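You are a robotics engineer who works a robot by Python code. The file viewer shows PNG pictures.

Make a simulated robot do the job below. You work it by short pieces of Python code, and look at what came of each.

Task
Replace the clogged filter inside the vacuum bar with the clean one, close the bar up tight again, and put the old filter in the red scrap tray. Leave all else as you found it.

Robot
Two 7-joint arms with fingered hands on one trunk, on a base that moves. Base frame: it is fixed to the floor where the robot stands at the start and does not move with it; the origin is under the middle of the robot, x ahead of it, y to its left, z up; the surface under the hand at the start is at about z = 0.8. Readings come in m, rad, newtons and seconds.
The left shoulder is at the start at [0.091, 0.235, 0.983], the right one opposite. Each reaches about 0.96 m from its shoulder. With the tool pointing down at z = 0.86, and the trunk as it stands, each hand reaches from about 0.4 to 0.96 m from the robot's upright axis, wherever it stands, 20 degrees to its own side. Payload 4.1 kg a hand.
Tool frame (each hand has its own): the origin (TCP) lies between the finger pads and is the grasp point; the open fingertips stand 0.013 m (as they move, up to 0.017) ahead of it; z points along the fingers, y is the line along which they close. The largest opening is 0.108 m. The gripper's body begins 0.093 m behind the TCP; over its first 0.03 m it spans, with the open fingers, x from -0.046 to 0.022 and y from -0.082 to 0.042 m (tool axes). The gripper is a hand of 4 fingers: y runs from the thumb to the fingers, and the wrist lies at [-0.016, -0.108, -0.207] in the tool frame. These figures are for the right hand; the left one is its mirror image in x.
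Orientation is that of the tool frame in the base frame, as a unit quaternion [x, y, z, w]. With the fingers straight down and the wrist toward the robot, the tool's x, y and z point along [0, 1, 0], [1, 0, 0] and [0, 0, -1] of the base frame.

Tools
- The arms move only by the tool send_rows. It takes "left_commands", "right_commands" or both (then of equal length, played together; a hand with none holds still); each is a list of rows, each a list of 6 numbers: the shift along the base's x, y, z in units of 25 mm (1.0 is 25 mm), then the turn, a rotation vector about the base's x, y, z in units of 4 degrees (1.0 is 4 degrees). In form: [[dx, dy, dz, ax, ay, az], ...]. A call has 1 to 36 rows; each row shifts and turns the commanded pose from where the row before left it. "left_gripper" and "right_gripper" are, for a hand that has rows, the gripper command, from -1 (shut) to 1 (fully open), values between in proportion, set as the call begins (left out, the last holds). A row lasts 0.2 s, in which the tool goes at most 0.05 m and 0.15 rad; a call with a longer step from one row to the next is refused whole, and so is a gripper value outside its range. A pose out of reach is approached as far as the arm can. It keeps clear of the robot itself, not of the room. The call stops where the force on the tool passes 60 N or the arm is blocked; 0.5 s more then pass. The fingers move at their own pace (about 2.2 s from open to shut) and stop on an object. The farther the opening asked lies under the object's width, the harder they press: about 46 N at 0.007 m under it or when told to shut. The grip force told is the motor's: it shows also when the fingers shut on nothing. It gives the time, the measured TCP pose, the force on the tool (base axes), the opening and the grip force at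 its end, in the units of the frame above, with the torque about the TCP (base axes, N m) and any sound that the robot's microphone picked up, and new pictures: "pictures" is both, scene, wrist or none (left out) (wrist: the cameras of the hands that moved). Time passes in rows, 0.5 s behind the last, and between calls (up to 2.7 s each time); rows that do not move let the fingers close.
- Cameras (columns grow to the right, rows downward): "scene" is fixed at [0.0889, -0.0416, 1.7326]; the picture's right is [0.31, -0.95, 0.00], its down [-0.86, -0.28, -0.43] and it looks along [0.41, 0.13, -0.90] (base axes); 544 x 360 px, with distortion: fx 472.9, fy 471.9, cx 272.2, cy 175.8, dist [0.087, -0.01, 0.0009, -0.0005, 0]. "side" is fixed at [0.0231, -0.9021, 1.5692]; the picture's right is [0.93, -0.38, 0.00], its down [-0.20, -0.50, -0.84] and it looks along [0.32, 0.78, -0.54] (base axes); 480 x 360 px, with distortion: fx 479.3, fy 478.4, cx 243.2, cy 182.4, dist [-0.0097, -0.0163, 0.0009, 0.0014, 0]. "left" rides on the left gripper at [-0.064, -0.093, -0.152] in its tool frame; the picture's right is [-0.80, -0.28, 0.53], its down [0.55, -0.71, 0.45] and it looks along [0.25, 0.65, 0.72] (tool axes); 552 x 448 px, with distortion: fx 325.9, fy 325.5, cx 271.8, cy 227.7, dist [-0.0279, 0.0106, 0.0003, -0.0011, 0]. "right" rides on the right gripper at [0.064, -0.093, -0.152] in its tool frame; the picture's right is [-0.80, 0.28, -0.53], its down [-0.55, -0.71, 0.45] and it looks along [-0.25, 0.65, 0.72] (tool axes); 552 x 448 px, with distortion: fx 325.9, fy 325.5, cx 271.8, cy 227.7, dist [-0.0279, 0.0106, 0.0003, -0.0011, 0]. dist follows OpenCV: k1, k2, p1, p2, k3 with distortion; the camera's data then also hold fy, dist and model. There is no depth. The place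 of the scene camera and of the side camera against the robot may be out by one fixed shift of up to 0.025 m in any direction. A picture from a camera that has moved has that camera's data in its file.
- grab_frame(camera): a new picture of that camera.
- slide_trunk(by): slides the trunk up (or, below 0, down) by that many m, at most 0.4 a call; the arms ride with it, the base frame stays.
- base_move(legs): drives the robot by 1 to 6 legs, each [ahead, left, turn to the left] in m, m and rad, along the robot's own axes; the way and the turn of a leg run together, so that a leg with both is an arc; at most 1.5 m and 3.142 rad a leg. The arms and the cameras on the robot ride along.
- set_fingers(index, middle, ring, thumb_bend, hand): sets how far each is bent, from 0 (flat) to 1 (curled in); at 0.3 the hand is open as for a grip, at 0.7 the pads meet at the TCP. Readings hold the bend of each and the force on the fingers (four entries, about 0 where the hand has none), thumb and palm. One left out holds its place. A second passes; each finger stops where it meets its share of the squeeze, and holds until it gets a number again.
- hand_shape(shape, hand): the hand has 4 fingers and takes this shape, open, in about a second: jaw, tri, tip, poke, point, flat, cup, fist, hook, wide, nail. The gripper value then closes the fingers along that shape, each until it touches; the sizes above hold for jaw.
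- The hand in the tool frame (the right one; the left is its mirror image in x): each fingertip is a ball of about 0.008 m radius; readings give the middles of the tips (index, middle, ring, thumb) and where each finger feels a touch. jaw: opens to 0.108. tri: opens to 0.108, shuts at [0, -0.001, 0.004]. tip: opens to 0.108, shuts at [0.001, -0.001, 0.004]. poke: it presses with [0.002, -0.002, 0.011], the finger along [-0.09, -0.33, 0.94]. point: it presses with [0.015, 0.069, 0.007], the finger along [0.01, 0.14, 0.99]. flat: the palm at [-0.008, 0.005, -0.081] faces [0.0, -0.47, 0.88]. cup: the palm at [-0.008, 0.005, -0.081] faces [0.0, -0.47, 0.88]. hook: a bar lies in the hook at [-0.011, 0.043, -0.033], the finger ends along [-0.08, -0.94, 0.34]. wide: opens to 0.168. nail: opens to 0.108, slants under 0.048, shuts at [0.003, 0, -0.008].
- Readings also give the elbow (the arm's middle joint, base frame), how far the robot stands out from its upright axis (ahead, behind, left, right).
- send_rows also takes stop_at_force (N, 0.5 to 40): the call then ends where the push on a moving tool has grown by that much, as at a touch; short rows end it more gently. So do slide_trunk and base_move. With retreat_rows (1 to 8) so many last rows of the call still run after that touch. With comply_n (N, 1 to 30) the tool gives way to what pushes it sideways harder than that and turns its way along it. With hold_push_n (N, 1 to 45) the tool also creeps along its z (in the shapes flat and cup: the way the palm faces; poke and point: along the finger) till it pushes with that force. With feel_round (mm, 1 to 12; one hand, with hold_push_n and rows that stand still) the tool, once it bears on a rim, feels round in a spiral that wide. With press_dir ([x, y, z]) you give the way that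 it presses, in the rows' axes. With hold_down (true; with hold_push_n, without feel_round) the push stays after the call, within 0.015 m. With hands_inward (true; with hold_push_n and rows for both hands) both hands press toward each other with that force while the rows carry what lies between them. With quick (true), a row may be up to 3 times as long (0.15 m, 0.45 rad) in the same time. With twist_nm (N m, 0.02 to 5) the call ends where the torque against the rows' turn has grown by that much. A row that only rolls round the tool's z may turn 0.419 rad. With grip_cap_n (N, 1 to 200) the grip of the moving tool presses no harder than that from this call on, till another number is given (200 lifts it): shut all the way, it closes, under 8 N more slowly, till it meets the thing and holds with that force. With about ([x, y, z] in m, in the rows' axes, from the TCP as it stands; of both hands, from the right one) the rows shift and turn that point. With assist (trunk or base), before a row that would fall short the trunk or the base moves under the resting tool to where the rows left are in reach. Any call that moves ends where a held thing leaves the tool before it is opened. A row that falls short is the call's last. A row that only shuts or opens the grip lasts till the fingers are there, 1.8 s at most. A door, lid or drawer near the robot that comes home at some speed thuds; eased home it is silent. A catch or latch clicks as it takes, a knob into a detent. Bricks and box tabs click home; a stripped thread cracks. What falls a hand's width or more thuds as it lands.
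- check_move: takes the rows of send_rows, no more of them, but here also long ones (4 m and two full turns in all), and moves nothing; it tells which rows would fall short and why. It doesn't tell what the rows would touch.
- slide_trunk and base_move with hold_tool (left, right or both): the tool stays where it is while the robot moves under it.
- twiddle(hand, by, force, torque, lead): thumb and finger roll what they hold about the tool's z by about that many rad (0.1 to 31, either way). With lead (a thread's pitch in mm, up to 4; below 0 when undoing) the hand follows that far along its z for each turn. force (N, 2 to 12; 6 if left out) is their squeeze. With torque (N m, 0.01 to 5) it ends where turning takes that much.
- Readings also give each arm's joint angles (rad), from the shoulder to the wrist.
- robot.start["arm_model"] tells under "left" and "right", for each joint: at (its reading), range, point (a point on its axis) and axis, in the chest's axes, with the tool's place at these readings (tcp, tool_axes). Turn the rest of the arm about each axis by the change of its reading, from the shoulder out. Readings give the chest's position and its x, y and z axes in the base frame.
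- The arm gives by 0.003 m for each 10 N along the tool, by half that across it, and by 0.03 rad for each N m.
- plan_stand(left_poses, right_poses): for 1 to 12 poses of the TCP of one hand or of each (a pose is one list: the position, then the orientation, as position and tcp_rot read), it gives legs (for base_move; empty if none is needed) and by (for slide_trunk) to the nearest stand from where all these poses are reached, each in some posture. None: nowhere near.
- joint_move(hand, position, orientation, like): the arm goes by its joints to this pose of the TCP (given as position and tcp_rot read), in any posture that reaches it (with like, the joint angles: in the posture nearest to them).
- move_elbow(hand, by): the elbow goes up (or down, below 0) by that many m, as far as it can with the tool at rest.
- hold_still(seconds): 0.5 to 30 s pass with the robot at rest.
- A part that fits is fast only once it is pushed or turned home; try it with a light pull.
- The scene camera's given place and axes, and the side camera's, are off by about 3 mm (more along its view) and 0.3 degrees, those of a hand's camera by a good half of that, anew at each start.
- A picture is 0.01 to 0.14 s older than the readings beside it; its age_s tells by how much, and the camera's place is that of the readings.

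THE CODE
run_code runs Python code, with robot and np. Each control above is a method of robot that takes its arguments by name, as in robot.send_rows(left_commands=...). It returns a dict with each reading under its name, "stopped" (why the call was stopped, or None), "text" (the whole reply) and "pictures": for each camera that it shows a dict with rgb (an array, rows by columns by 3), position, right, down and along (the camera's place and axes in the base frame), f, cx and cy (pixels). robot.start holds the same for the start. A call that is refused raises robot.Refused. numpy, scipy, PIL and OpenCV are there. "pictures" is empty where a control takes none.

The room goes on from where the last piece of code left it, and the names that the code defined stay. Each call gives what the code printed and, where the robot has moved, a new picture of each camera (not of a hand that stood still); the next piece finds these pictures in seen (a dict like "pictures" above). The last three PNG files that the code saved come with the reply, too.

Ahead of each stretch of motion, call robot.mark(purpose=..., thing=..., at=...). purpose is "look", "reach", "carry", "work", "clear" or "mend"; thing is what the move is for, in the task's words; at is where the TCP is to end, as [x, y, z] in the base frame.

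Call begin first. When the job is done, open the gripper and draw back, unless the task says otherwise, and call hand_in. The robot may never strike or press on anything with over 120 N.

Request:
begin()

```text
The code runs in /workdir/runs/start0.
t: 0.0
left_position: [0.5647, 0.3556, 1.0896]
left_tcp_rot: [0.707, 0.707, -0.001, -0.001]
left_force: [-0.1, 0.8, 0.3]
left_wrist_torque: [0.0, 0.03, -0.01]
left_opening: 0.1077
left_finger_force: 0.0
left_shape: jaw
left_bend: [0.3, 0.3, 0.3, 0.3]
left_finger forces: [0.1, 0.1, 0.1, 0.0, 0.0, 0.0]
left_fingertips: [[-0.0088, 0.0604, 0.0039], [0.0098, 0.0617, 0.0042], [0.0277, 0.0609, 0.0001], [0.0074, -0.0606, 0.0019]]
left_joint angles: [1.278, 1.312, -0.318, 2.004, 1.478, -1.922, 0.883]
left_elbow: [0.3007, 0.5514, 1.0445]
right_position: [0.5476, -0.1291, 1.0842]
right_tcp_rot: [0.707, 0.707, -0.001, 0.001]
right_force: [-0.8, -0.1, 0.8]
right_wrist_torque: [0.0, 0.0, 0.02]
right_opening: 0.1078
right_finger_force: 0.2
right_shape: jaw
right_bend: [0.3, 0.3, 0.3, 0.3]
right_finger forces: [0.1, 0.0, 0.0, 0.1, 0.1, 0.1]
right_fingertips: [[0.0082, 0.0617, 0.0038], [-0.0098, 0.0619, 0.0044], [-0.0278, 0.0617, 0.0001], [-0.0075, -0.0608, 0.0019]]
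right_joint angles: [1.775, 1.04, -0.815, 1.724, -1.7, 1.852, -2.112]
right_elbow: [0.3792, -0.4369, 1.1456]
trunk travel left (down, up): [-0.475, 0.465]
robot x, y, heading: [-0.0033, 0.0007, 0.004]
stands out: [0.647, 0.289, 0.633, 0.517]
chest position: [0.0045, 0.0022, 0.9686]
chest axes: [[1.0, 0.0, -0.0039], [0.0, 1.0, -0.0007], [0.0039, 0.0007, 1.0]]
at 0 s; pictures: scene, right, left, side
```

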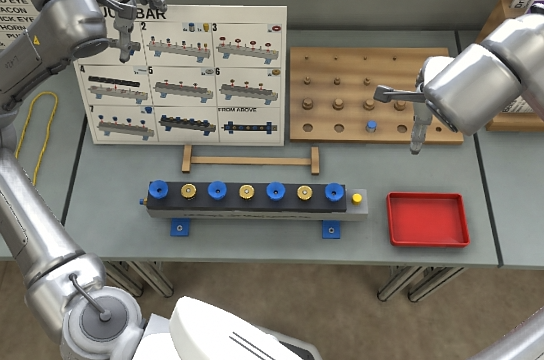

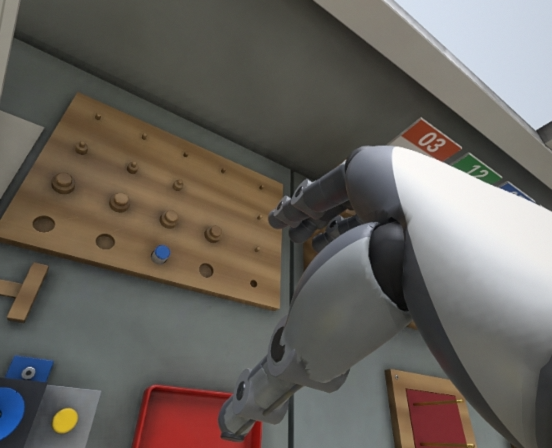

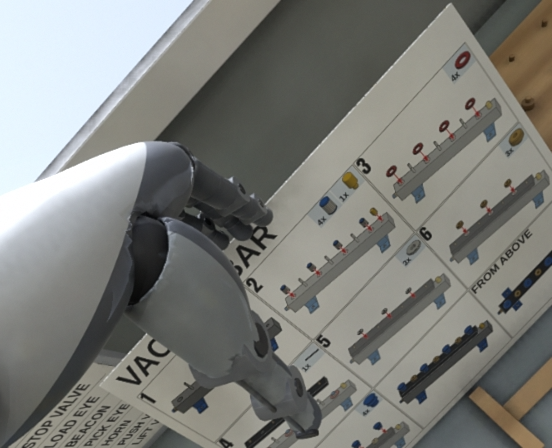

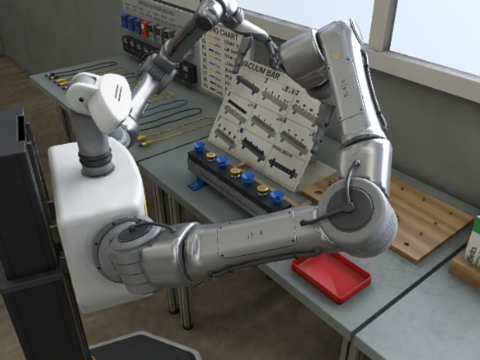

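```python
from PIL import Image
import cv2, os
print(robot.start.keys())
P=robot.start['pictures']
for k,v in P.items():
    print(k,{a:(b if a!='rgb' else b.shape) for a,b in v.items()})
def zoom(rgb,box,s,name):
    im=Image.fromarray(rgb).crop(box); im=im.resize((im.width*s,im.height*s),Image.LANCZOS); im.save(name)
zoom(P['scene']['rgb'],(60,0,300,150),5,'a.png')
zoom(P['scene']['rgb'],(125,135,385,255),5,'b.png')
zoom(P['left']['rgb'],(230,20,552,448),3,'c.png')
print(robot.start['arm_model'])
```

```text
dict_keys(['stopped', 'text', 't', 'left_position', 'left_tcp_rot', 'left_force', 'left_wrist_torque', 'left_opening', 'left_finger_force', 'left_shape', 'left_bend', 'left_finger forces', 'left_fingertips', 'left_joint angles', 'left_elbow', 'right_position', 'right_tcp_rot', 'right_force', 'right_wrist_torque', 'right_opening', 'right_finger_force', 'right_shape', 'right_bend', 'right_finger forces', 'right_fingertips', 'right_joint angles', 'right_elbow', 'trunk travel left (down, up)', 'robot x, y, heading', 'stands out', 'chest position', 'chest axes', 'pictures', 'arm_model'])
scene {'position': array([ 0.0889, -0.0416,  1.7326]), 'right': array([ 0.3088, -0.9511,  0.    ]), 'down': array([-0.8572, -0.2783, -0.4332]), 'along': array([ 0.412 ,  0.1338, -0.9013]), 'f': 472.9, 'cx': 272.2, 'cy': 175.8, 'fy': 471.9, 'dist': array([ 0.087 , -0.01  ,  0.0009, -0.0005,  0.    ]), 'model': 'radial', 'age_s': 0.048, 'rgb': (360, 544, 3)}
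right {'position': array([ 0.4528, -0.0654,  1.2368]), 'right': array([ 0.2818, -0.7978,  0.533 ]), 'down': array([-0.7067, -0.5484, -0.4471]), 'along': array([ 0.649 , -0.2507, -0.7183]), 'f': 325.9, 'cx': 271.8, 'cy': 227.7, 'fy': 325.5, 'dist': array([-0.0279,  0.0106,  0.0003, -0.0011,  0.    ]), 'model': 'radial', 'age_s': 0.041, 'rgb': (448, 552, 3)}
left {'position': array([0.473 , 0.2903, 1.2422]), 'right': array([-0.2846, -0.7986, -0.5303]), 'down': array([-0.7058,  0.5489, -0.4478]), 'along': array([ 0.6487,  0.2469, -0.7199]), 'f': 325.9, 'cx': 271.8, 'cy': 227.7, 'fy': 325.5, 'dist': array([-0.0279,  0.0106,  0.0003, -0.0011,  0.    ]), 'model': 'radial', 'age_s': 0.045, 'rgb': (448, 552, 3)}
side {'position': array([ 0.0231, -0.9021,  1.5692]), 'right': array([ 0.9256, -0.3786,  0.    ]), 'down': array([-0.2049, -0.5008, -0.841 ]), 'along': array([ 0.3184,  0.7784, -0.5411]), 'f': 479.3, 'cx': 243.2, 'cy': 182.4, 'fy': 478.4, 'dist': array([-0.0097, -0.0163,  0.0009,  0.0014,  0.    ]), 'model': 'radial', 'age_s': 0.027, 'rgb': (360, 480, 3)}
{'left': {'at': [1.27688, 1.31249, -0.31852, 2.00329, 1.47742, -1.92126, 0.88349], 'range': [[-1.15192, 2.96706], [-0.40143, 2.56563], [-2.56563, 2.56563], [0.03491, 2.51327], [-2.86234, 2.86234], [-2.00713, 2.00713], [-3.00197, 3.00197]], 'point': [[0.0662, 0.165, 0.0007], [0.087, 0.234, 0.0156], [0.1452, 0.3323, 0.0278], [0.2976, 0.5488, 0.08], [0.3471, 0.4912, 0.1599], [0.4467, 0.3696, 0.3328], [0.4801, 0.3696, 0.2891]], 'axis': [[0.0012, -0.9551, -0.2962], [0.2861, -0.2835, 0.9153], [-0.5066, -0.8556, -0.1066], [0.6828, -0.3226, -0.6555], [-0.2656, 0.7262, -0.6341], [-0.614, -0.6345, -0.4695], [-0.6069, -0.0008, 0.7948]], 'slides': [False, False, False, False, False, False, False], 'tcp': [0.5563, 0.3535, 0.1266], 'tool_axes':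 [[-0.0005, 1.0, 0.0006], [1.0, 0.0005, 0.0064], [0.0064, 0.0006, -1.0]]}, 'right': {'at': [1.77517, 1.03969, -0.81472, 1.72351, -1.69978, 1.8511, -2.11167], 'range': [[-1.15192, 2.96706], [-0.40143, 2.56563], [-2.56563, 2.56563], [0.03491, 2.51327], [-2.86234, 2.86234], [-2.00713, 2.00713], [-3.00197, 3.00197]], 'point': [[0.0662, -0.1664, 0.0004], [0.0874, -0.2322, 0.0255], [0.1704, -0.3011, 0.0651], [0.3746, -0.4385, 0.1758], [0.4224, -0.3667, 0.2443], [0.4285, -0.1482, 0.3273], [0.462, -0.1482, 0.2836]], 'axis': [[-0.0011, -0.9556, 0.2948], [0.2066, -0.2887, -0.9349], [0.722, -0.5999, 0.3448], [-0.6033, -0.3019, 0.7382], [0.2249, 0.8236, 0.5206], [-0.6811, 0.515, -0.5204], [0.6074, 0.0004, -0.7944]], 'slides': [False, False, False, False, False, False, False], 'tcp': [0.5382, -0.1319, 0.1211], 'tool_axes': [[-0.0002, 1.0, 0.0004], [1.0, 0.0002, 0.0069], [0.0069, 0.0004, -1.0]]}}
at 0 s; pictures: a.png, b.png, c.png
```

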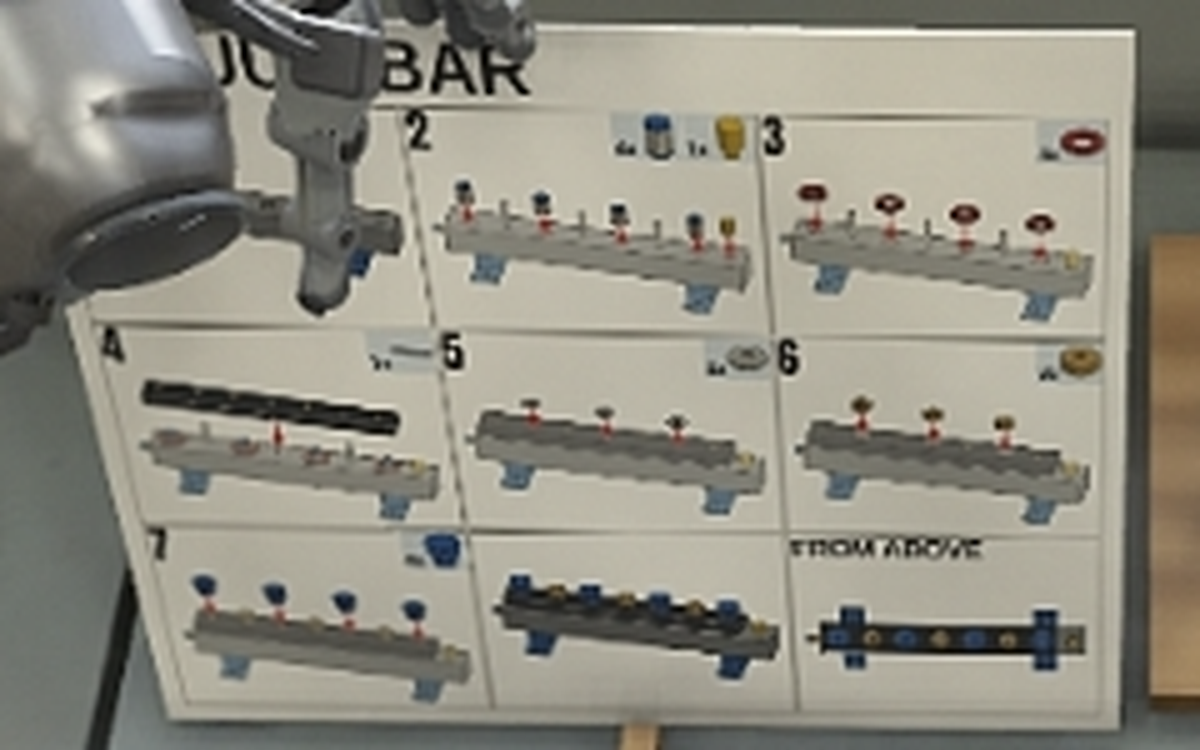

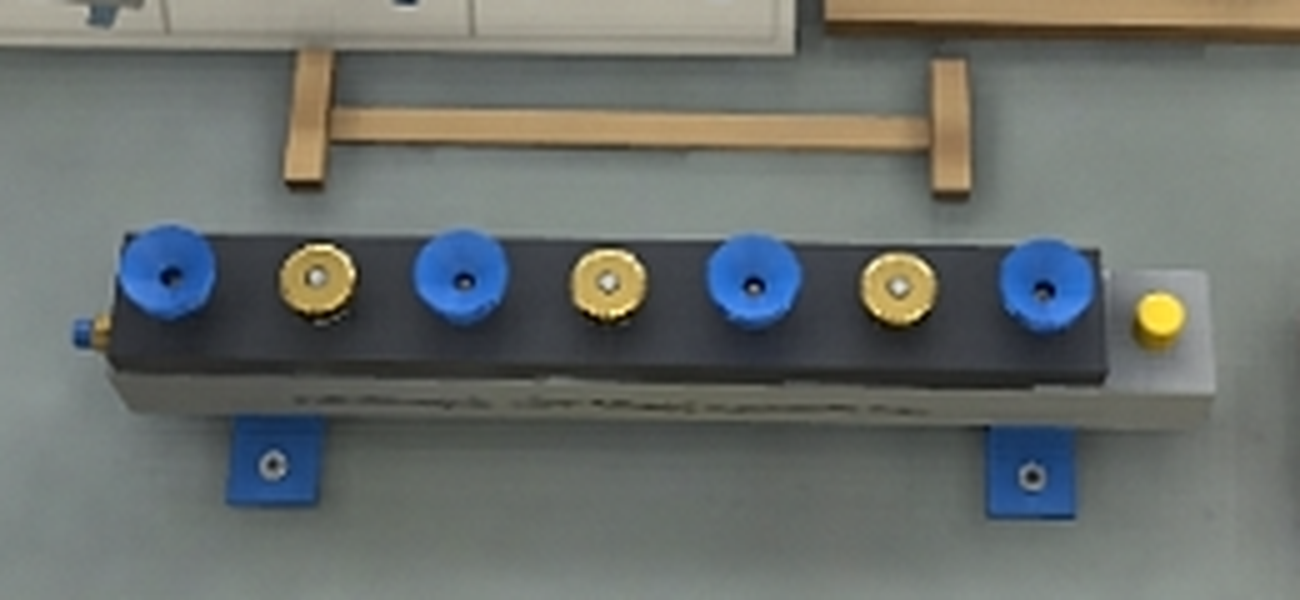

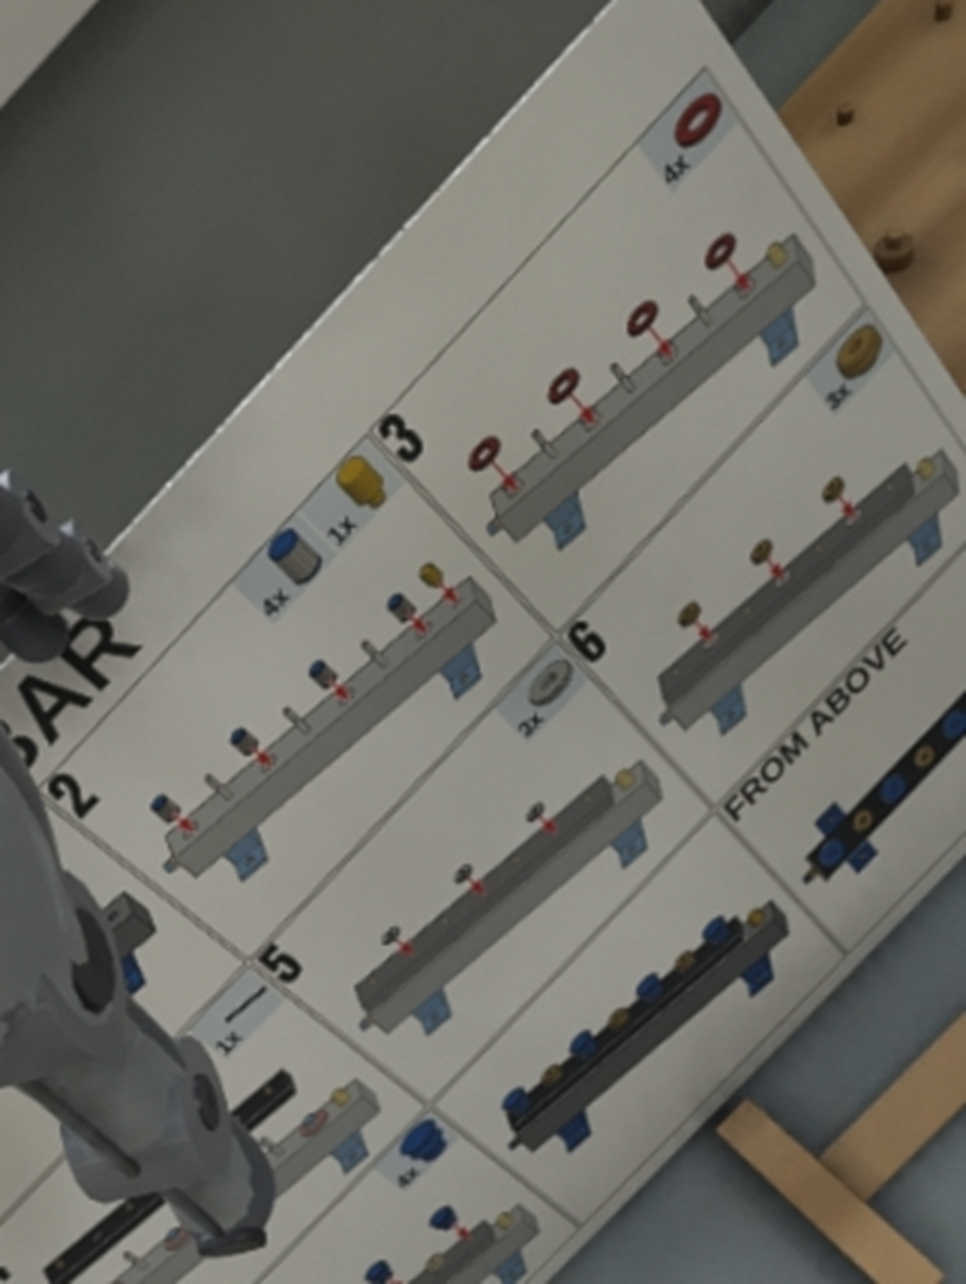

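```python
zoom(P['right']['rgb'],(0,80,300,448),4,'a.png')
zoom(P['side']['rgb'],(170,50,400,310),5,'b.png')
zoom(P['scene']['rgb'],(280,35,480,255),5,'c.png')
```

```text
at 0 s; pictures: a.png, b.png, c.png
```

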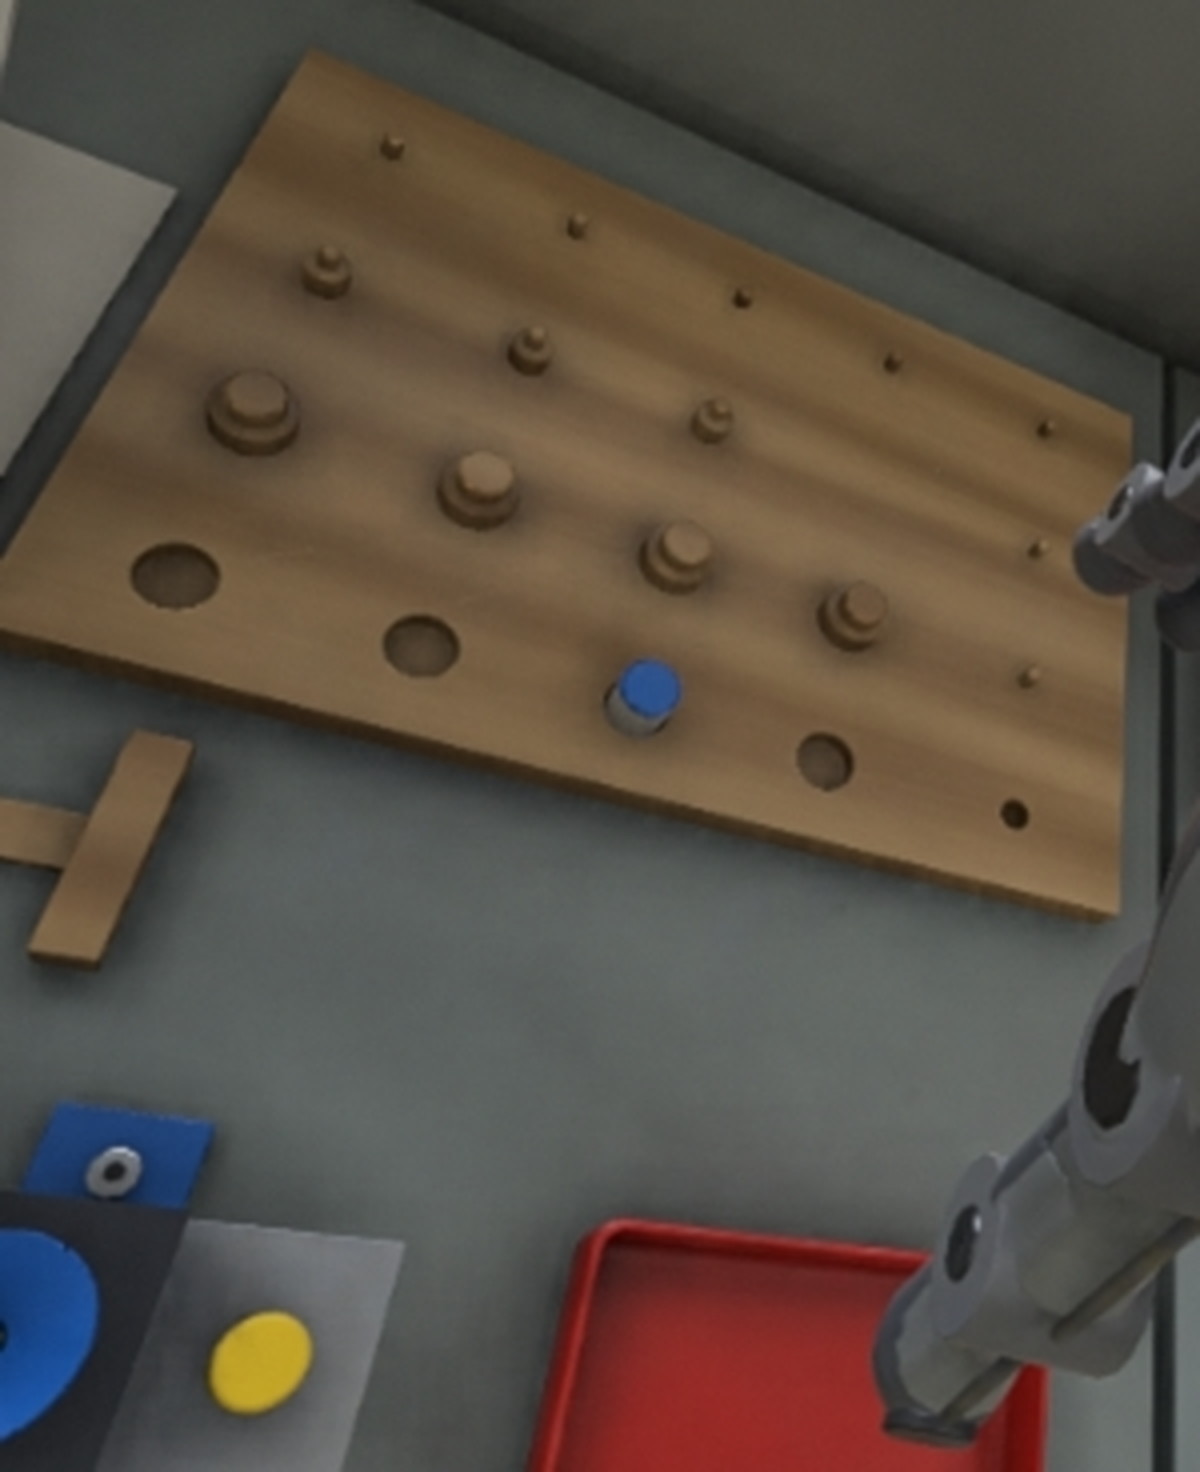

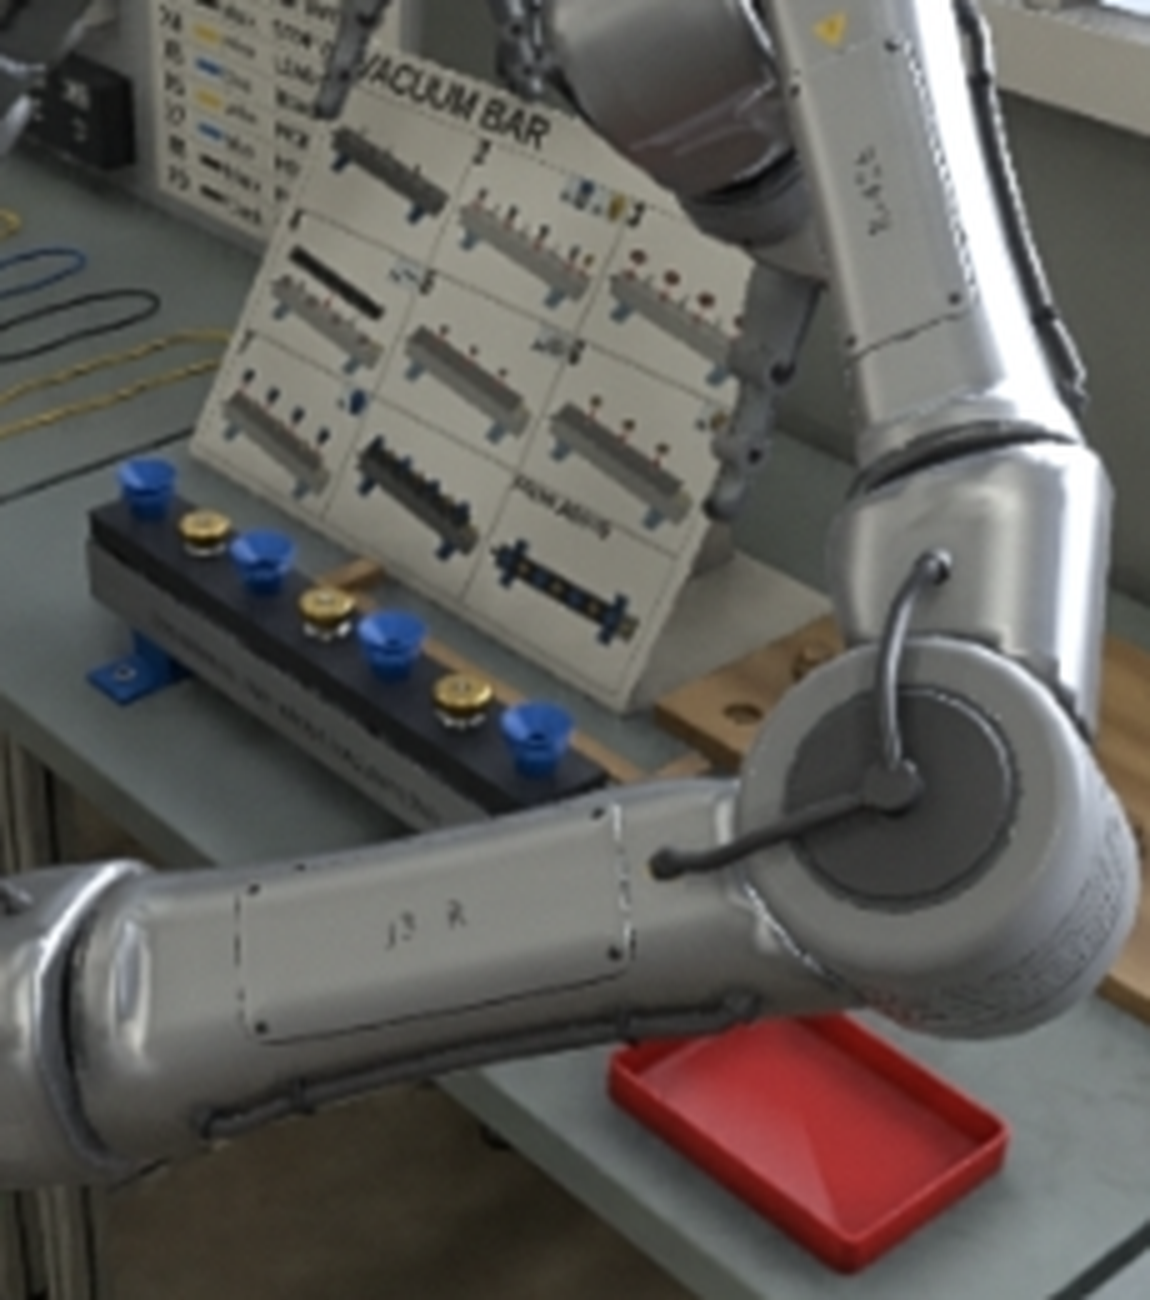

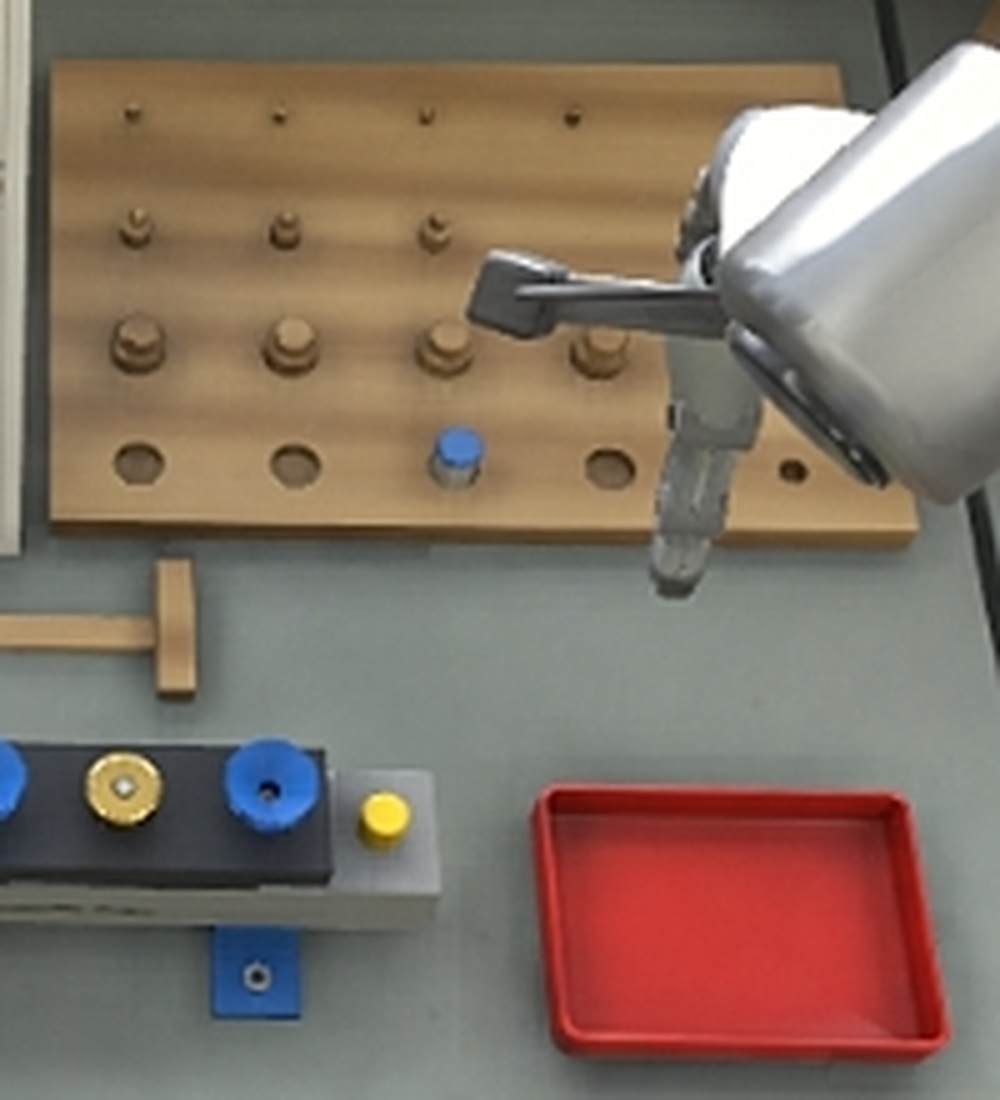

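```python
from scipy.spatial.transform import Rotation as Rot
np.set_printoptions(precision=4,suppress=True,linewidth=160)
def Kof(c): return np.array([[c['f'],0,c['cx']],[0,c.get('fy',c['f']),c['cy']],[0,0,1]])
def Rof(c): return np.array([c['right'],c['down'],c['along']]).T
def ray(c,u,v):
    p=cv2.undistortPoints(np.array([[[u,v]]],float),Kof(c),np.array(c['dist'],float))[0,0]
    d=Rof(c)@np.array([p[0],p[1],1.]); return np.array(c['position'],float),d/np.linalg.norm(d)
def proj(c,p):
    p=np.atleast_2d(np.array(p,float)); q=(p-c['position'])@Rof(c)
    r,_=cv2.projectPoints(q,np.zeros(3),np.zeros(3),Kof(c),np.array(c['dist'],float)); return r[:,0].squeeze()
def onz(c,u,v,z):
    o,d=ray(c,u,v); return o+d*(z-o[2])/d[2]
def tri(obs):
    A=np.zeros((3,3));b=np.zeros(3)
    rs=[ray(*o) for o in obs]
    for o,d in rs:
        M=np.eye(3)-np.outer(d,d);A+=M;b+=M@o
    p=np.linalg.solve(A,b)
    return p,[round(float(np.linalg.norm(np.cross(p-o,d))),4) for o,d in rs]
def zp(box,s,x,y): return (box[0]+(x+.5)/s-.5, box[1]+(y+.5)/s-.5)
S=P['scene'];D=P['side'];R0=P['right'];L0=P['left']
sb=lambda x,y:(S,)+zp((125,135),5,x,y)
sc=lambda x,y:(S,)+zp((280,35),5,x,y)
db=lambda x,y:(D,)+zp((170,50),5,x,y)
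ra=lambda x,y:(R0,)+zp((0,80),4,x,y)
lc=lambda x,y:(L0,)+zp((230,20),3,x,y)
print('newfilter',tri([sc(459,446),ra(651,687)]))
print('yellow',tri([sc(386,812),ra(261,1362)]))
print('well1',tri([sc(139,463),ra(175,575)]),tri([sc(139,463),ra(175,575),db(742,713)]))
print('well2',tri([sc(296,466),ra(421,646)]))
print('well4',tri([sc(610,469),ra(825,761)]))
print('hole',tri([sc(793,470),ra(1015,814)]))
print('restcorner',tri([sc(158,559),ra(135,731)]),tri([sc(158,692),ra(30,950)]),tri([sc(195,692),ra(100,958)]))
print('restcornerL',tri([sb(299,50),lc(747,1101)]))
print('bodycorner',tri([sc(432,770),ra(404,1243)]))
for n,a,b in [('nut1',(317,277),(205,522)),('nut2',(608,282),(326,600)),('nut3',(899,287),(463,688)),('cup1',(167,270),(147,472)),('cup2',(461,274),(262,548)),('cup3',(754,279),(392,630)),('cup4',(1046,283),(537,722)),('foot',(273,464),(124,672))]:
    print(n,tri([sb(*a),db(*b)]))
print('tray',tri([sc(945,1040),db(850,1245)]),tri([sc(560,1038),db(612,1063)]),tri([sc(905,793),db(1005,1130)]),tri([sc(543,789),ra(608,1222)]))
```

```text
newfilter (array([ 0.5901, -0.0716,  0.9827]), [0.0001, 0.0001])
yellow (array([ 0.4631, -0.0823,  0.9289]), [0.0015, 0.0015])
well1 (array([0.6131, 0.0476, 0.8666]), [0.0051, 0.0051]) (array([0.6394, 0.0564, 0.8172]), [0.0073, 0.0093, 0.0033])
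well2 (array([ 0.6131, -0.0168,  0.9001]), [0.0034, 0.0034])
well4 (array([ 0.6416, -0.1296,  0.9104]), [0.0059, 0.0059])
hole (array([ 0.7073, -0.2134,  0.8412]), [0.0079, 0.0079])
restcorner (array([0.5711, 0.027 , 0.8685]), [0.0041, 0.0041]) (array([0.5194, 0.0119, 0.8559]), [0.0023, 0.0023]) (array([ 0.5234, -0.002 ,  0.8583]), [0.0015, 0.0015])
restcornerL (array([0.5083, 0.292 , 0.844 ]), [0.0007, 0.0007])
bodycorner (array([ 0.49  , -0.0946,  0.9183]), [0.0021, 0.0021])
nut1 (array([0.3865, 0.2245, 0.9061]), [0.0019, 0.0019])
nut2 (array([0.4182, 0.1183, 0.907 ]), [0.002, 0.002])
nut3 (array([0.4505, 0.0122, 0.9072]), [0.0018, 0.0018])
cup1 (array([0.3688, 0.2757, 0.9161]), [0.0015, 0.0015])
cup2 (array([0.4012, 0.1707, 0.9147]), [0.0019, 0.0019])
cup3 (array([0.4335, 0.0647, 0.9153]), [0.0016, 0.0016])
cup4 (array([ 0.4658, -0.0405,  0.9155]), [0.0016, 0.0016])
foot (array([0.3387, 0.2413, 0.8068]), [0.0023, 0.0023])
tray (array([ 0.4825, -0.3192,  0.8217]), [0.003, 0.003]) (array([ 0.4405, -0.1781,  0.8177]), [0.0001, 0.0001]) (array([ 0.5817, -0.2883,  0.8249]), [0.004, 0.004]) (array([ 0.5183, -0.1402,  0.8702]), [0.0032, 0.0032])
at 0 s; pictures: none, as the robot has not moved
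```

```python
def grid(rgb,box,s,name,step=10,pts=None):
    from PIL import ImageDraw
    im=Image.fromarray(rgb).crop(box); im=im.resize((im.width*s,im.height*s),Image.BICUBIC)
    d=ImageDraw.Draw(im)
    for x in range((box[0]//step+1)*step,box[2],step):
        X=(x-box[0]+.5)*s-.5; d.line([(X,0),(X,8)],fill=(255,255,0)); d.text((X+2,8),str(x),fill=(255,255,0))
    for y in range((box[1]//step+1)*step,box[3],step):
        Y=(y-box[1]+.5)*s-.5; d.line([(0,Y),(8,Y)],fill=(255,255,0)); d.text((10,Y-4),str(y),fill=(255,255,0))
    if pts is not None:
        for u,v in np.atleast_2d(pts):
            X=(u-box[0]+.5)*s-.5;Y=(v-box[1]+.5)*s-.5
            d.line([(X-5,Y),(X+5,Y)],fill=(255,0,255));d.line([(X,Y-5),(X,Y+5)],fill=(255,0,255))
    im.save(name)
def tool2base(r,h,p):
    return np.array(r[h+'_position'])+Rot.from_quat(r[h+'_tcp_rot']).apply(p)
st=robot.start
tips=np.vstack([tool2base(st,h,st[h+'_fingertips']) for h in('left','right')])
print(tips)
grid(S['rgb'],(90,0,450,170),4,'a.png',20,proj(S,tips))
grid(D['rgb'],(210,20,350,170),7,'b.png',10,proj(D,tips))
grid(L0['rgb'],(400,0,552,448),3,'c.png',20)
```

```text
[[ 0.6251  0.3468  1.0855]
 [ 0.6264  0.3654  1.0852]
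 [ 0.6256  0.3833  1.0893]
 [ 0.5041  0.363   1.0879]
 [ 0.6093 -0.1209  1.0804]
 [ 0.6095 -0.1389  1.0798]
 [ 0.6093 -0.1569  1.0842]
 [ 0.4868 -0.1366  1.0823]]
at 0 s; pictures: a.png, b.png, c.png
```

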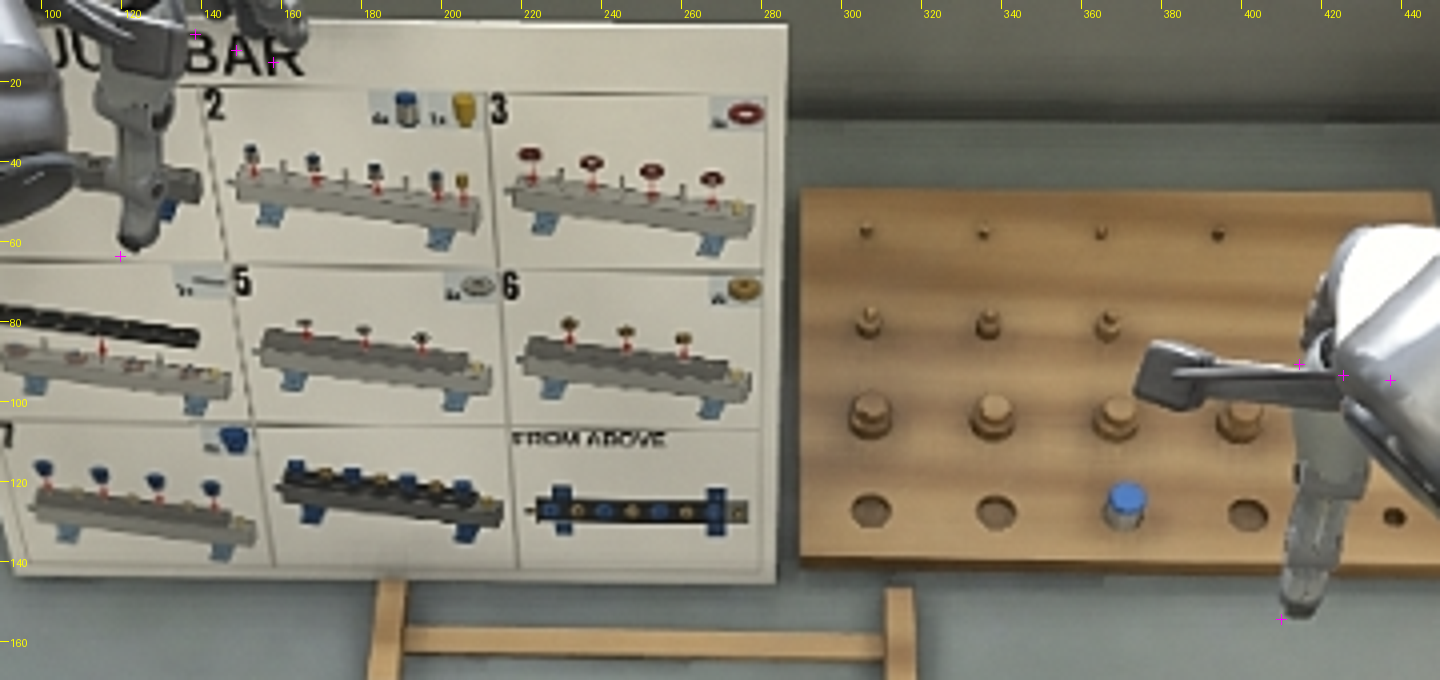

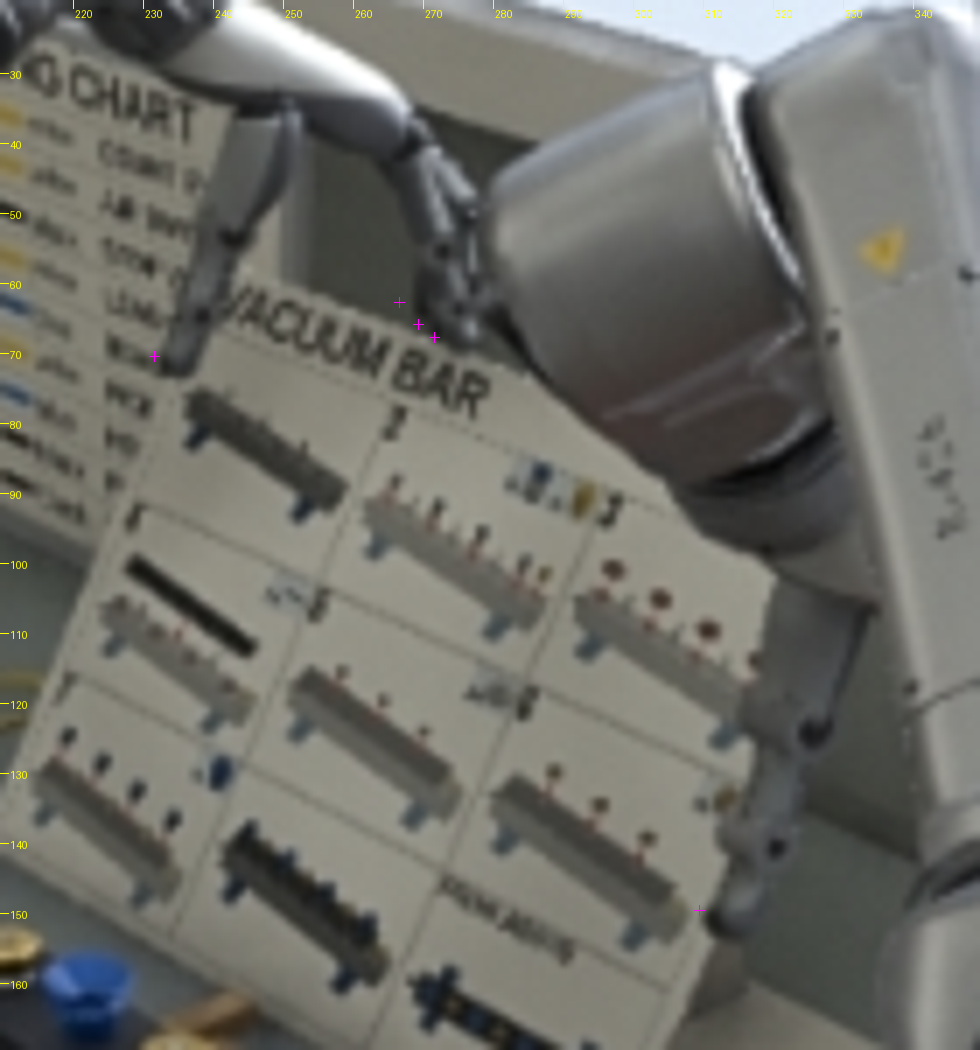

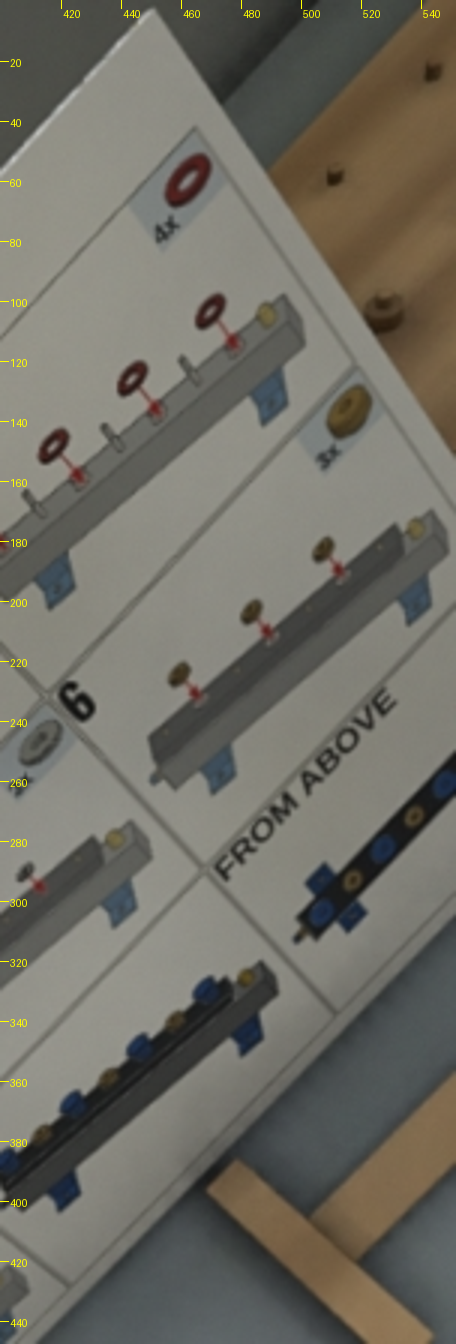

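```python
from scipy.optimize import least_squares
sa=lambda x,y:('S',)+zp((90,0),4,x,y)
d2=lambda x,y:('D',)+zp((210,20),7,x,y)
l2=lambda x,y:('L',)+zp((400,0),3,x,y)
sb=lambda x,y:('S',)+zp((125,135),5,x,y)
sc=lambda x,y:('S',)+zp((280,35),5,x,y)
db=lambda x,y:('D',)+zp((170,50),5,x,y)
ra=lambda x,y:('R',)+zp((0,80),4,x,y)
lc=lambda x,y:('L',)+zp((230,20),3,x,y)
LM={
'ring1':[sa(529,154),d2(613,569),lc(484,453)],
'ring2':[sa(591,163),d2(660,598),l2(54,446)],
'ring3':[sa(652,171),d2(708,629),l2(132,378)],
'ring4':[sa(711,179),l2(210,311)],
'n1':[sa(569,324),d2(554,772),l2(179,673)],
'n2':[sa(626,331),d2(600,804),l2(251,611)],
'n3':[sa(683,339),d2(647,837),l2(323,548)],
'yi':[sa(463,108),d2(584,498),lc(360,480)],
'ci':[sa(234,439),d2(220,772),lc(422,1140)],
'ri':[sa(745,113),l2(188,180)],
'ni':[sa(744,288),l2(348,410)],
'peg1':[sa(866,231),l2(335,176),ra(392,147)],
'peg2':[sa(983,233),l2(433,70),ra(577,226)],
'peg3':[sa(1101,233),ra(742,298)],
'peg4':[sa(1218,234),ra(892,361)],
'wp1':[sa(868,314),l2(387,298),ra(329,256)],
'newf':[sc(459,446),ra(651,687)],
'yellow':[sc(386,812),ra(261,1362)],
'well1':[sc(139,463),ra(175,575),db(742,713)],
'well2':[sc(296,466),ra(421,646)],
'well4':[sc(610,469),ra(825,761)],
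'hole':[sc(793,470),ra(1015,814)],
'restL':[sb(299,50),lc(747,1101)],
'bodyc':[sc(432,770),ra(404,1243)],
'foot':[sb(273,464),db(124,672)],
}
for n,a,b in [('nut1',(317,277),(205,522)),('nut2',(608,282),(326,600)),('nut3',(899,287),(463,688)),('cup1',(167,270),(147,472)),('cup2',(461,274),(262,548)),('cup3',(754,279),(392,630)),('cup4',(1046,283),(537,722))]:
    LM[n]=[sb(*a),db(*b)]
KN=[(tips[3],sa(137,234)),(tips[7],sa(1300,600)),(tips[3],d2(177,360)),(tips[7],d2(730,915))]
C0={'S':S,'D':D,'L':L0,'R':R0}
def adj(c,dp,dr):
    c=dict(c);Q=Rot.from_rotvec(dr)
    c['position']=c['position']+dp
    for k in('right','down','along'): c[k]=Q.apply(c[k])
    return c
def cams(x):
    return {k:adj(C0[k],x[3+6*i:6+6*i]+(x[:3] if k in'SD' else 0),x[6+6*i:9+6*i]) for i,k in enumerate('SDLR')}
names=list(LM)
X0=np.array([tri([(C0[o[0]],o[1],o[2]) for o in LM[n]])[0] for n in names])
def res(x):
    C=cams(x);r=list(x[:3]/0.02)
    for i,k in enumerate('SDLR'):
        f=1 if k in 'SD' else .55
        r+=list(x[3+6*i:6+6*i]/(0.003*f))+list(x[6+6*i:9+6*i]/(0.004*f))
    X=x[27:].reshape(-1,3)
    for n,p in zip(names,X):
        for o in LM[n]: r+=list((proj(C[o[0]],p)-o[1:])/0.4)
    for p,o in KN: r+=list((proj(C[o[0]],p)-o[1:])/1.0)
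    return np.array(r)
sol=least_squares(res,np.r_[np.zeros(27),X0.ravel()],loss='soft_l1')
print(sol.x[:3]);print(sol.x[3:27].reshape(4,6));print(sol.cost)
CA=cams(sol.x);XW=dict(zip(names,sol.x[27:].reshape(-1,3)))
for n in names: print(n,XW[n],[np.round(proj(CA[o[0]],XW[n])-o[1:],1) for o in LM[n]])
```

```text
[-0.015   0.0098 -0.0072]
[[-0.0039  0.0014 -0.0017 -0.0111 -0.0136  0.0026]
 [ 0.003  -0.0011  0.0015 -0.0001 -0.0087 -0.0015]
 [ 0.0244 -0.0013 -0.      0.0023  0.0622 -0.0012]
 [ 0.0001  0.0008  0.0214  0.0014 -0.0003  0.0003]]
200.68280039969048
ring1 [0.6568 0.2522 1.0148] [array([ 0.4, -0.1]), array([ 0.1, -0.4]), array([0. , 0.2])]
ring2 [0.6639 0.2246 1.0102] [array([-0.3,  0.3]), array([0. , 0.1]), array([-0. , -0.2])]
ring3 [0.6713 0.1971 1.006 ] [array([-0.8,  0.6]), array([-0. ,  0.3]), array([-0.1, -0.3])]
ring4 [0.6801 0.1683 0.9994] [array([-0.2,  1.4]), array([-0.1, -0.2])]
n1 [0.6205 0.225  0.9388] [array([-0.3,  0.2]), array([ 0.1, -0. ]), array([ 0. , -0.1])]
n2 [0.6272 0.1973 0.9353] [array([-0.6,  0.6]), array([-0.1,  0.1]), array([-0. , -0.3])]
n3 [0.634  0.1694 0.9318] [array([-0.8,  0.6]), array([-0.2,  0.2]), array([-0.1, -0.4])]
yi [0.6576 0.2829 1.0345] [array([ 0.9, -0.5]), array([ 0.1, -0.3]), array([0. , 0.3])]
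ci [0.5345 0.3844 0.8804] [array([-0.2, -0.2]), array([0. , 0.1]), array([ 0.1, -0. ])]
ri [0.7007 0.158  1.025 ] [array([-0.1,  2.1]), array([-0.1, -0.1])]
ni [0.6583 0.1434 0.9504] [array([-0.3,  1.9]), array([-0.1, -0.2])]
peg1 [0.7419 0.0799 0.9301] [array([ 9.6, -0.1]), array([0.2, 7.1]), array([ 0.1, -2.2])]
peg2 [0.7619 0.0284 0.9259] [array([ 6. , -0.2]), array([0.3, 4.8]), array([ 0.1, -2. ])]
peg3 [ 0.8309 -0.0192  0.8669] [array([ 0.4, -0.4]), array([-0.4,  0.1])]
peg4 [ 0.834 -0.081  0.884] [array([0., 0.]), array([-0., -0.])]
wp1 [0.7171 0.0788 0.8965] [array([ 4.9, -1.7]), array([0.1, 0.3]), array([-0.1, -0. ])]
newf [ 0.6799 -0.0742  0.8383] [array([-0.2, -0.1]), array([0.1, 0.1])]
yellow [ 0.4649 -0.0817  0.9059] [array([-0., -0.]), array([0., 0.])]
well1 [0.6409 0.0671 0.8123] [array([-3.6, -0.2]), array([0.2, 0.3]), array([-0. , -0.2])]
well2 [ 0.6494 -0.0075  0.8392] [array([-0.4, -1.3]), array([0.1, 0.3])]
well4 [ 0.6956 -0.1415  0.8293] [array([ 0.3, -0.1]), array([-0.2, -0. ])]
hole [ 0.7116 -0.2147  0.8417] [array([ 0.2, -0.2]), array([-0.2,  0.1])]
restL [0.5087 0.2913 0.8258] [array([ 3.9, -0.1]), array([-0.1,  0.2])]
bodyc [ 0.496  -0.0955  0.8892] [array([0., 0.]), array([-0., -0.])]
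foot [0.3305 0.2392 0.8102] [array([-0. ,  0.1]), array([ 0.2, -0.1])]
nut1 [0.377  0.2243 0.9078] [array([ 0. , -0.1]), array([-0.1,  0.1])]
nut2 [0.4091 0.1197 0.9084] [array([-0.,  0.]), array([ 0.1, -0. ])]
nut3 [0.4418 0.0147 0.9087] [array([-0.1,  0.1]), array([ 0.2, -0.1])]
cup1 [0.3587 0.2747 0.9179] [array([ 0.1, -0.2]), array([-0.4,  0.1])]
cup2 [0.3918 0.1715 0.9161] [array([ 0., -0.]), array([-0.1,  0. ])]
cup3 [0.4244 0.0668 0.9165] [array([ 0., -0.]), array([-0.,  0.])]
cup4 [ 0.4571 -0.0375  0.917 ] [array([-0.1,  0.1]), array([ 0.2, -0.1])]
at 0 s; pictures: none, as the robot has not moved
```

```python
def fit(LM,KN):
    names=list(LM)
    X0=np.array([tri([(C0[o[0]],o[1],o[2]) for o in LM[n]])[0] for n in names])
    def res(x):
        C=cams(x);r=list(x[:3]/0.02)
        for i,k in enumerate('SDLR'):
            f=1 if k in 'SD' else .55
            r+=list(x[3+6*i:6+6*i]/(0.003*f))+list(x[6+6*i:9+6*i]/(0.004*f))
        X=x[27:].reshape(-1,3)
        for n,p in zip(names,X):
            for o in LM[n]: r+=list((proj(C[o[0]],p)-o[1:])/0.4)
        for p,o in KN: r+=list((proj(C[o[0]],p)-o[1:])/1.0)
        return np.array(r)
    sol=least_squares(res,np.r_[np.zeros(27),X0.ravel()])
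    return sol,cams(sol.x),dict(zip(names,sol.x[27:].reshape(-1,3)))
LM['peg1']=[sa(866,231),ra(392,147)];LM['peg2']=[sa(983,233),ra(577,226)];LM['wp1']=[sa(868,314),ra(329,256)]
LM['wp2']=[sa(989,316),ra(536,335)];LM['wp3']=[sa(1108,317),ra(718,405)]
sol,CA,XW=fit(LM,KN)
print(sol.x[:3]);print(sol.x[3:27].reshape(4,6));print(sol.cost)
for n in LM: print(n,XW[n],[np.round(proj(CA[o[0]],XW[n])-o[1:],1) for o in LM[n]])
for n in ['peg1','peg2','peg3','peg4','wp1','wp2','wp3']: print(n,proj(CA['L'],XW[n]))
print(l2(335,176),l2(433,70),l2(387,298))
```

```text
[-0.008   0.006  -0.0047]
[[-0.0007  0.0002 -0.0015 -0.0033  0.0002  0.0007]
 [ 0.0005 -0.0001  0.0014  0.0016 -0.0008 -0.0005]
 [-0.0009  0.001   0.0022  0.002   0.0015 -0.0014]
 [ 0.0028  0.0009  0.0009 -0.0006 -0.0019  0.0006]]
64.226711921995
ring1 [0.6564 0.2518 1.0129] [array([-0., -0.]), array([ 0.2, -0.1]), array([0. , 0.1])]
ring2 [0.6629 0.2229 1.0098] [array([-0.1,  0. ]), array([0.1, 0.1]), array([ 0., -0.])]
ring3 [0.6699 0.1943 1.0069] [array([-0.1,  0. ]), array([ 0.2, -0. ]), array([ 0., -0.])]
ring4 [0.6762 0.1661 1.0046] [array([-0.,  0.]), array([-0., -0.])]
n1 [0.6189 0.2246 0.9376] [array([-0.4,  0.3]), array([0. , 0.1]), array([-0. , -0.2])]
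n2 [0.6256 0.1961 0.9349] [array([-0.3,  0.4]), array([-0.1,  0. ]), array([-0.1, -0.2])]
n3 [0.6325 0.1674 0.9321] [array([-0.1,  0.2]), array([-0.,  0.]), array([-0. , -0.1])]
yi [0.6584 0.2844 1.0312] [array([-0.2, -0.4]), array([0.1, 0.1]), array([0.2, 0.1])]
ci [0.5324 0.3875 0.8792] [array([-1.4,  0.2]), array([-0.4,  0.1]), array([ 0.4, -0.7])]
ri [0.6958 0.1554 1.0325] [array([-0.,  0.]), array([-0., -0.])]
ni [0.6546 0.1421 0.9562] [array([-0.1,  0.3]), array([-0.1, -0.1])]
peg1 [0.8214 0.1169 0.8189] [array([ 0. , -0.1]), array([-0.1,  0.1])]
peg2 [0.8395 0.0493 0.8215] [array([ 0.1, -0.2]), array([-0.1,  0.1])]
peg3 [ 0.8604 -0.0172  0.821 ] [array([-0.2,  0.1]), array([ 0.1, -0. ])]
peg4 [ 0.8775 -0.0834  0.8249] [array([-0.1, -0. ]), array([0., 0.])]
wp1 [0.7558 0.0972 0.8279] [array([-0. ,  0.1]), array([ 0., -0.])]
newf [ 0.6681 -0.0738  0.8464] [array([0.2, 0.1]), array([-0.1, -0.1])]
yellow [ 0.4678 -0.0819  0.8938] [array([0.1, 0. ]), array([-0., -0.])]
well1 [0.6341 0.0594 0.8168] [array([-0.2,  0.4]), array([ 0.1, -0.1]), array([ 0. , -0.2])]
well2 [ 0.6512 -0.0083  0.8232] [array([0.1, 0.1]), array([-0. , -0.1])]
well4 [ 0.688  -0.139   0.8292] [array([-0.2,  0.1]), array([ 0.1, -0. ])]
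hole [ 0.7154 -0.2156  0.8228] [array([-0.3,  0.4]), array([ 0.3, -0.2])]
restL [0.508  0.2945 0.8277] [array([ 3. , -1.3]), array([-0.6,  1.4])]
bodyc [ 0.4982 -0.0954  0.8781] [array([0., 0.]), array([-0., -0.])]
foot [0.3289 0.2414 0.8099] [array([-0.1,  0.1]), array([ 0.2, -0.1])]
nut1 [0.3763 0.2252 0.908 ] [array([-0.,  0.]), array([ 0., -0.])]
nut2 [0.4082 0.1204 0.9082] [array([-0.,  0.]), array([ 0.1, -0. ])]
nut3 [0.4406 0.0153 0.9078] [array([-0.,  0.]), array([ 0., -0.])]
cup1 [0.3584 0.2757 0.9182] [array([ 0.1, -0.1]), array([-0.2,  0.1])]
cup2 [0.3911 0.1722 0.9162] [array([-0.,  0.]), array([ 0., -0.])]
cup3 [0.4234 0.0673 0.916 ] [array([ 0. , -0.1]), array([-0.1,  0.1])]
cup4 [ 0.4559 -0.0369  0.9158] [array([ 0. , -0.1]), array([-0.1,  0. ])]
wp2 [0.7755 0.0299 0.8295] [array([ 0.1, -0.2]), array([-0.1,  0.1])]
wp3 [ 0.7977 -0.0361  0.8277] [array([ 0.2, -0.3]), array([-0.2,  0.1])]
peg1 [446.1847 127.1664]
peg2 [479.3497  92.128 ]
peg3 [511.1682  57.8852]
peg4 [545.5463  21.4679]
wp1 [489.0265 138.2169]
wp2 [525.6922  99.1094]
wp3 [560.2625  61.4076]
('L', 511.3333333333333, 58.333333333333336) ('L', 544.0, 23.0) ('L', 528.6666666666666, 99.0)
at 0 s; pictures: none, as the robot has not moved
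```

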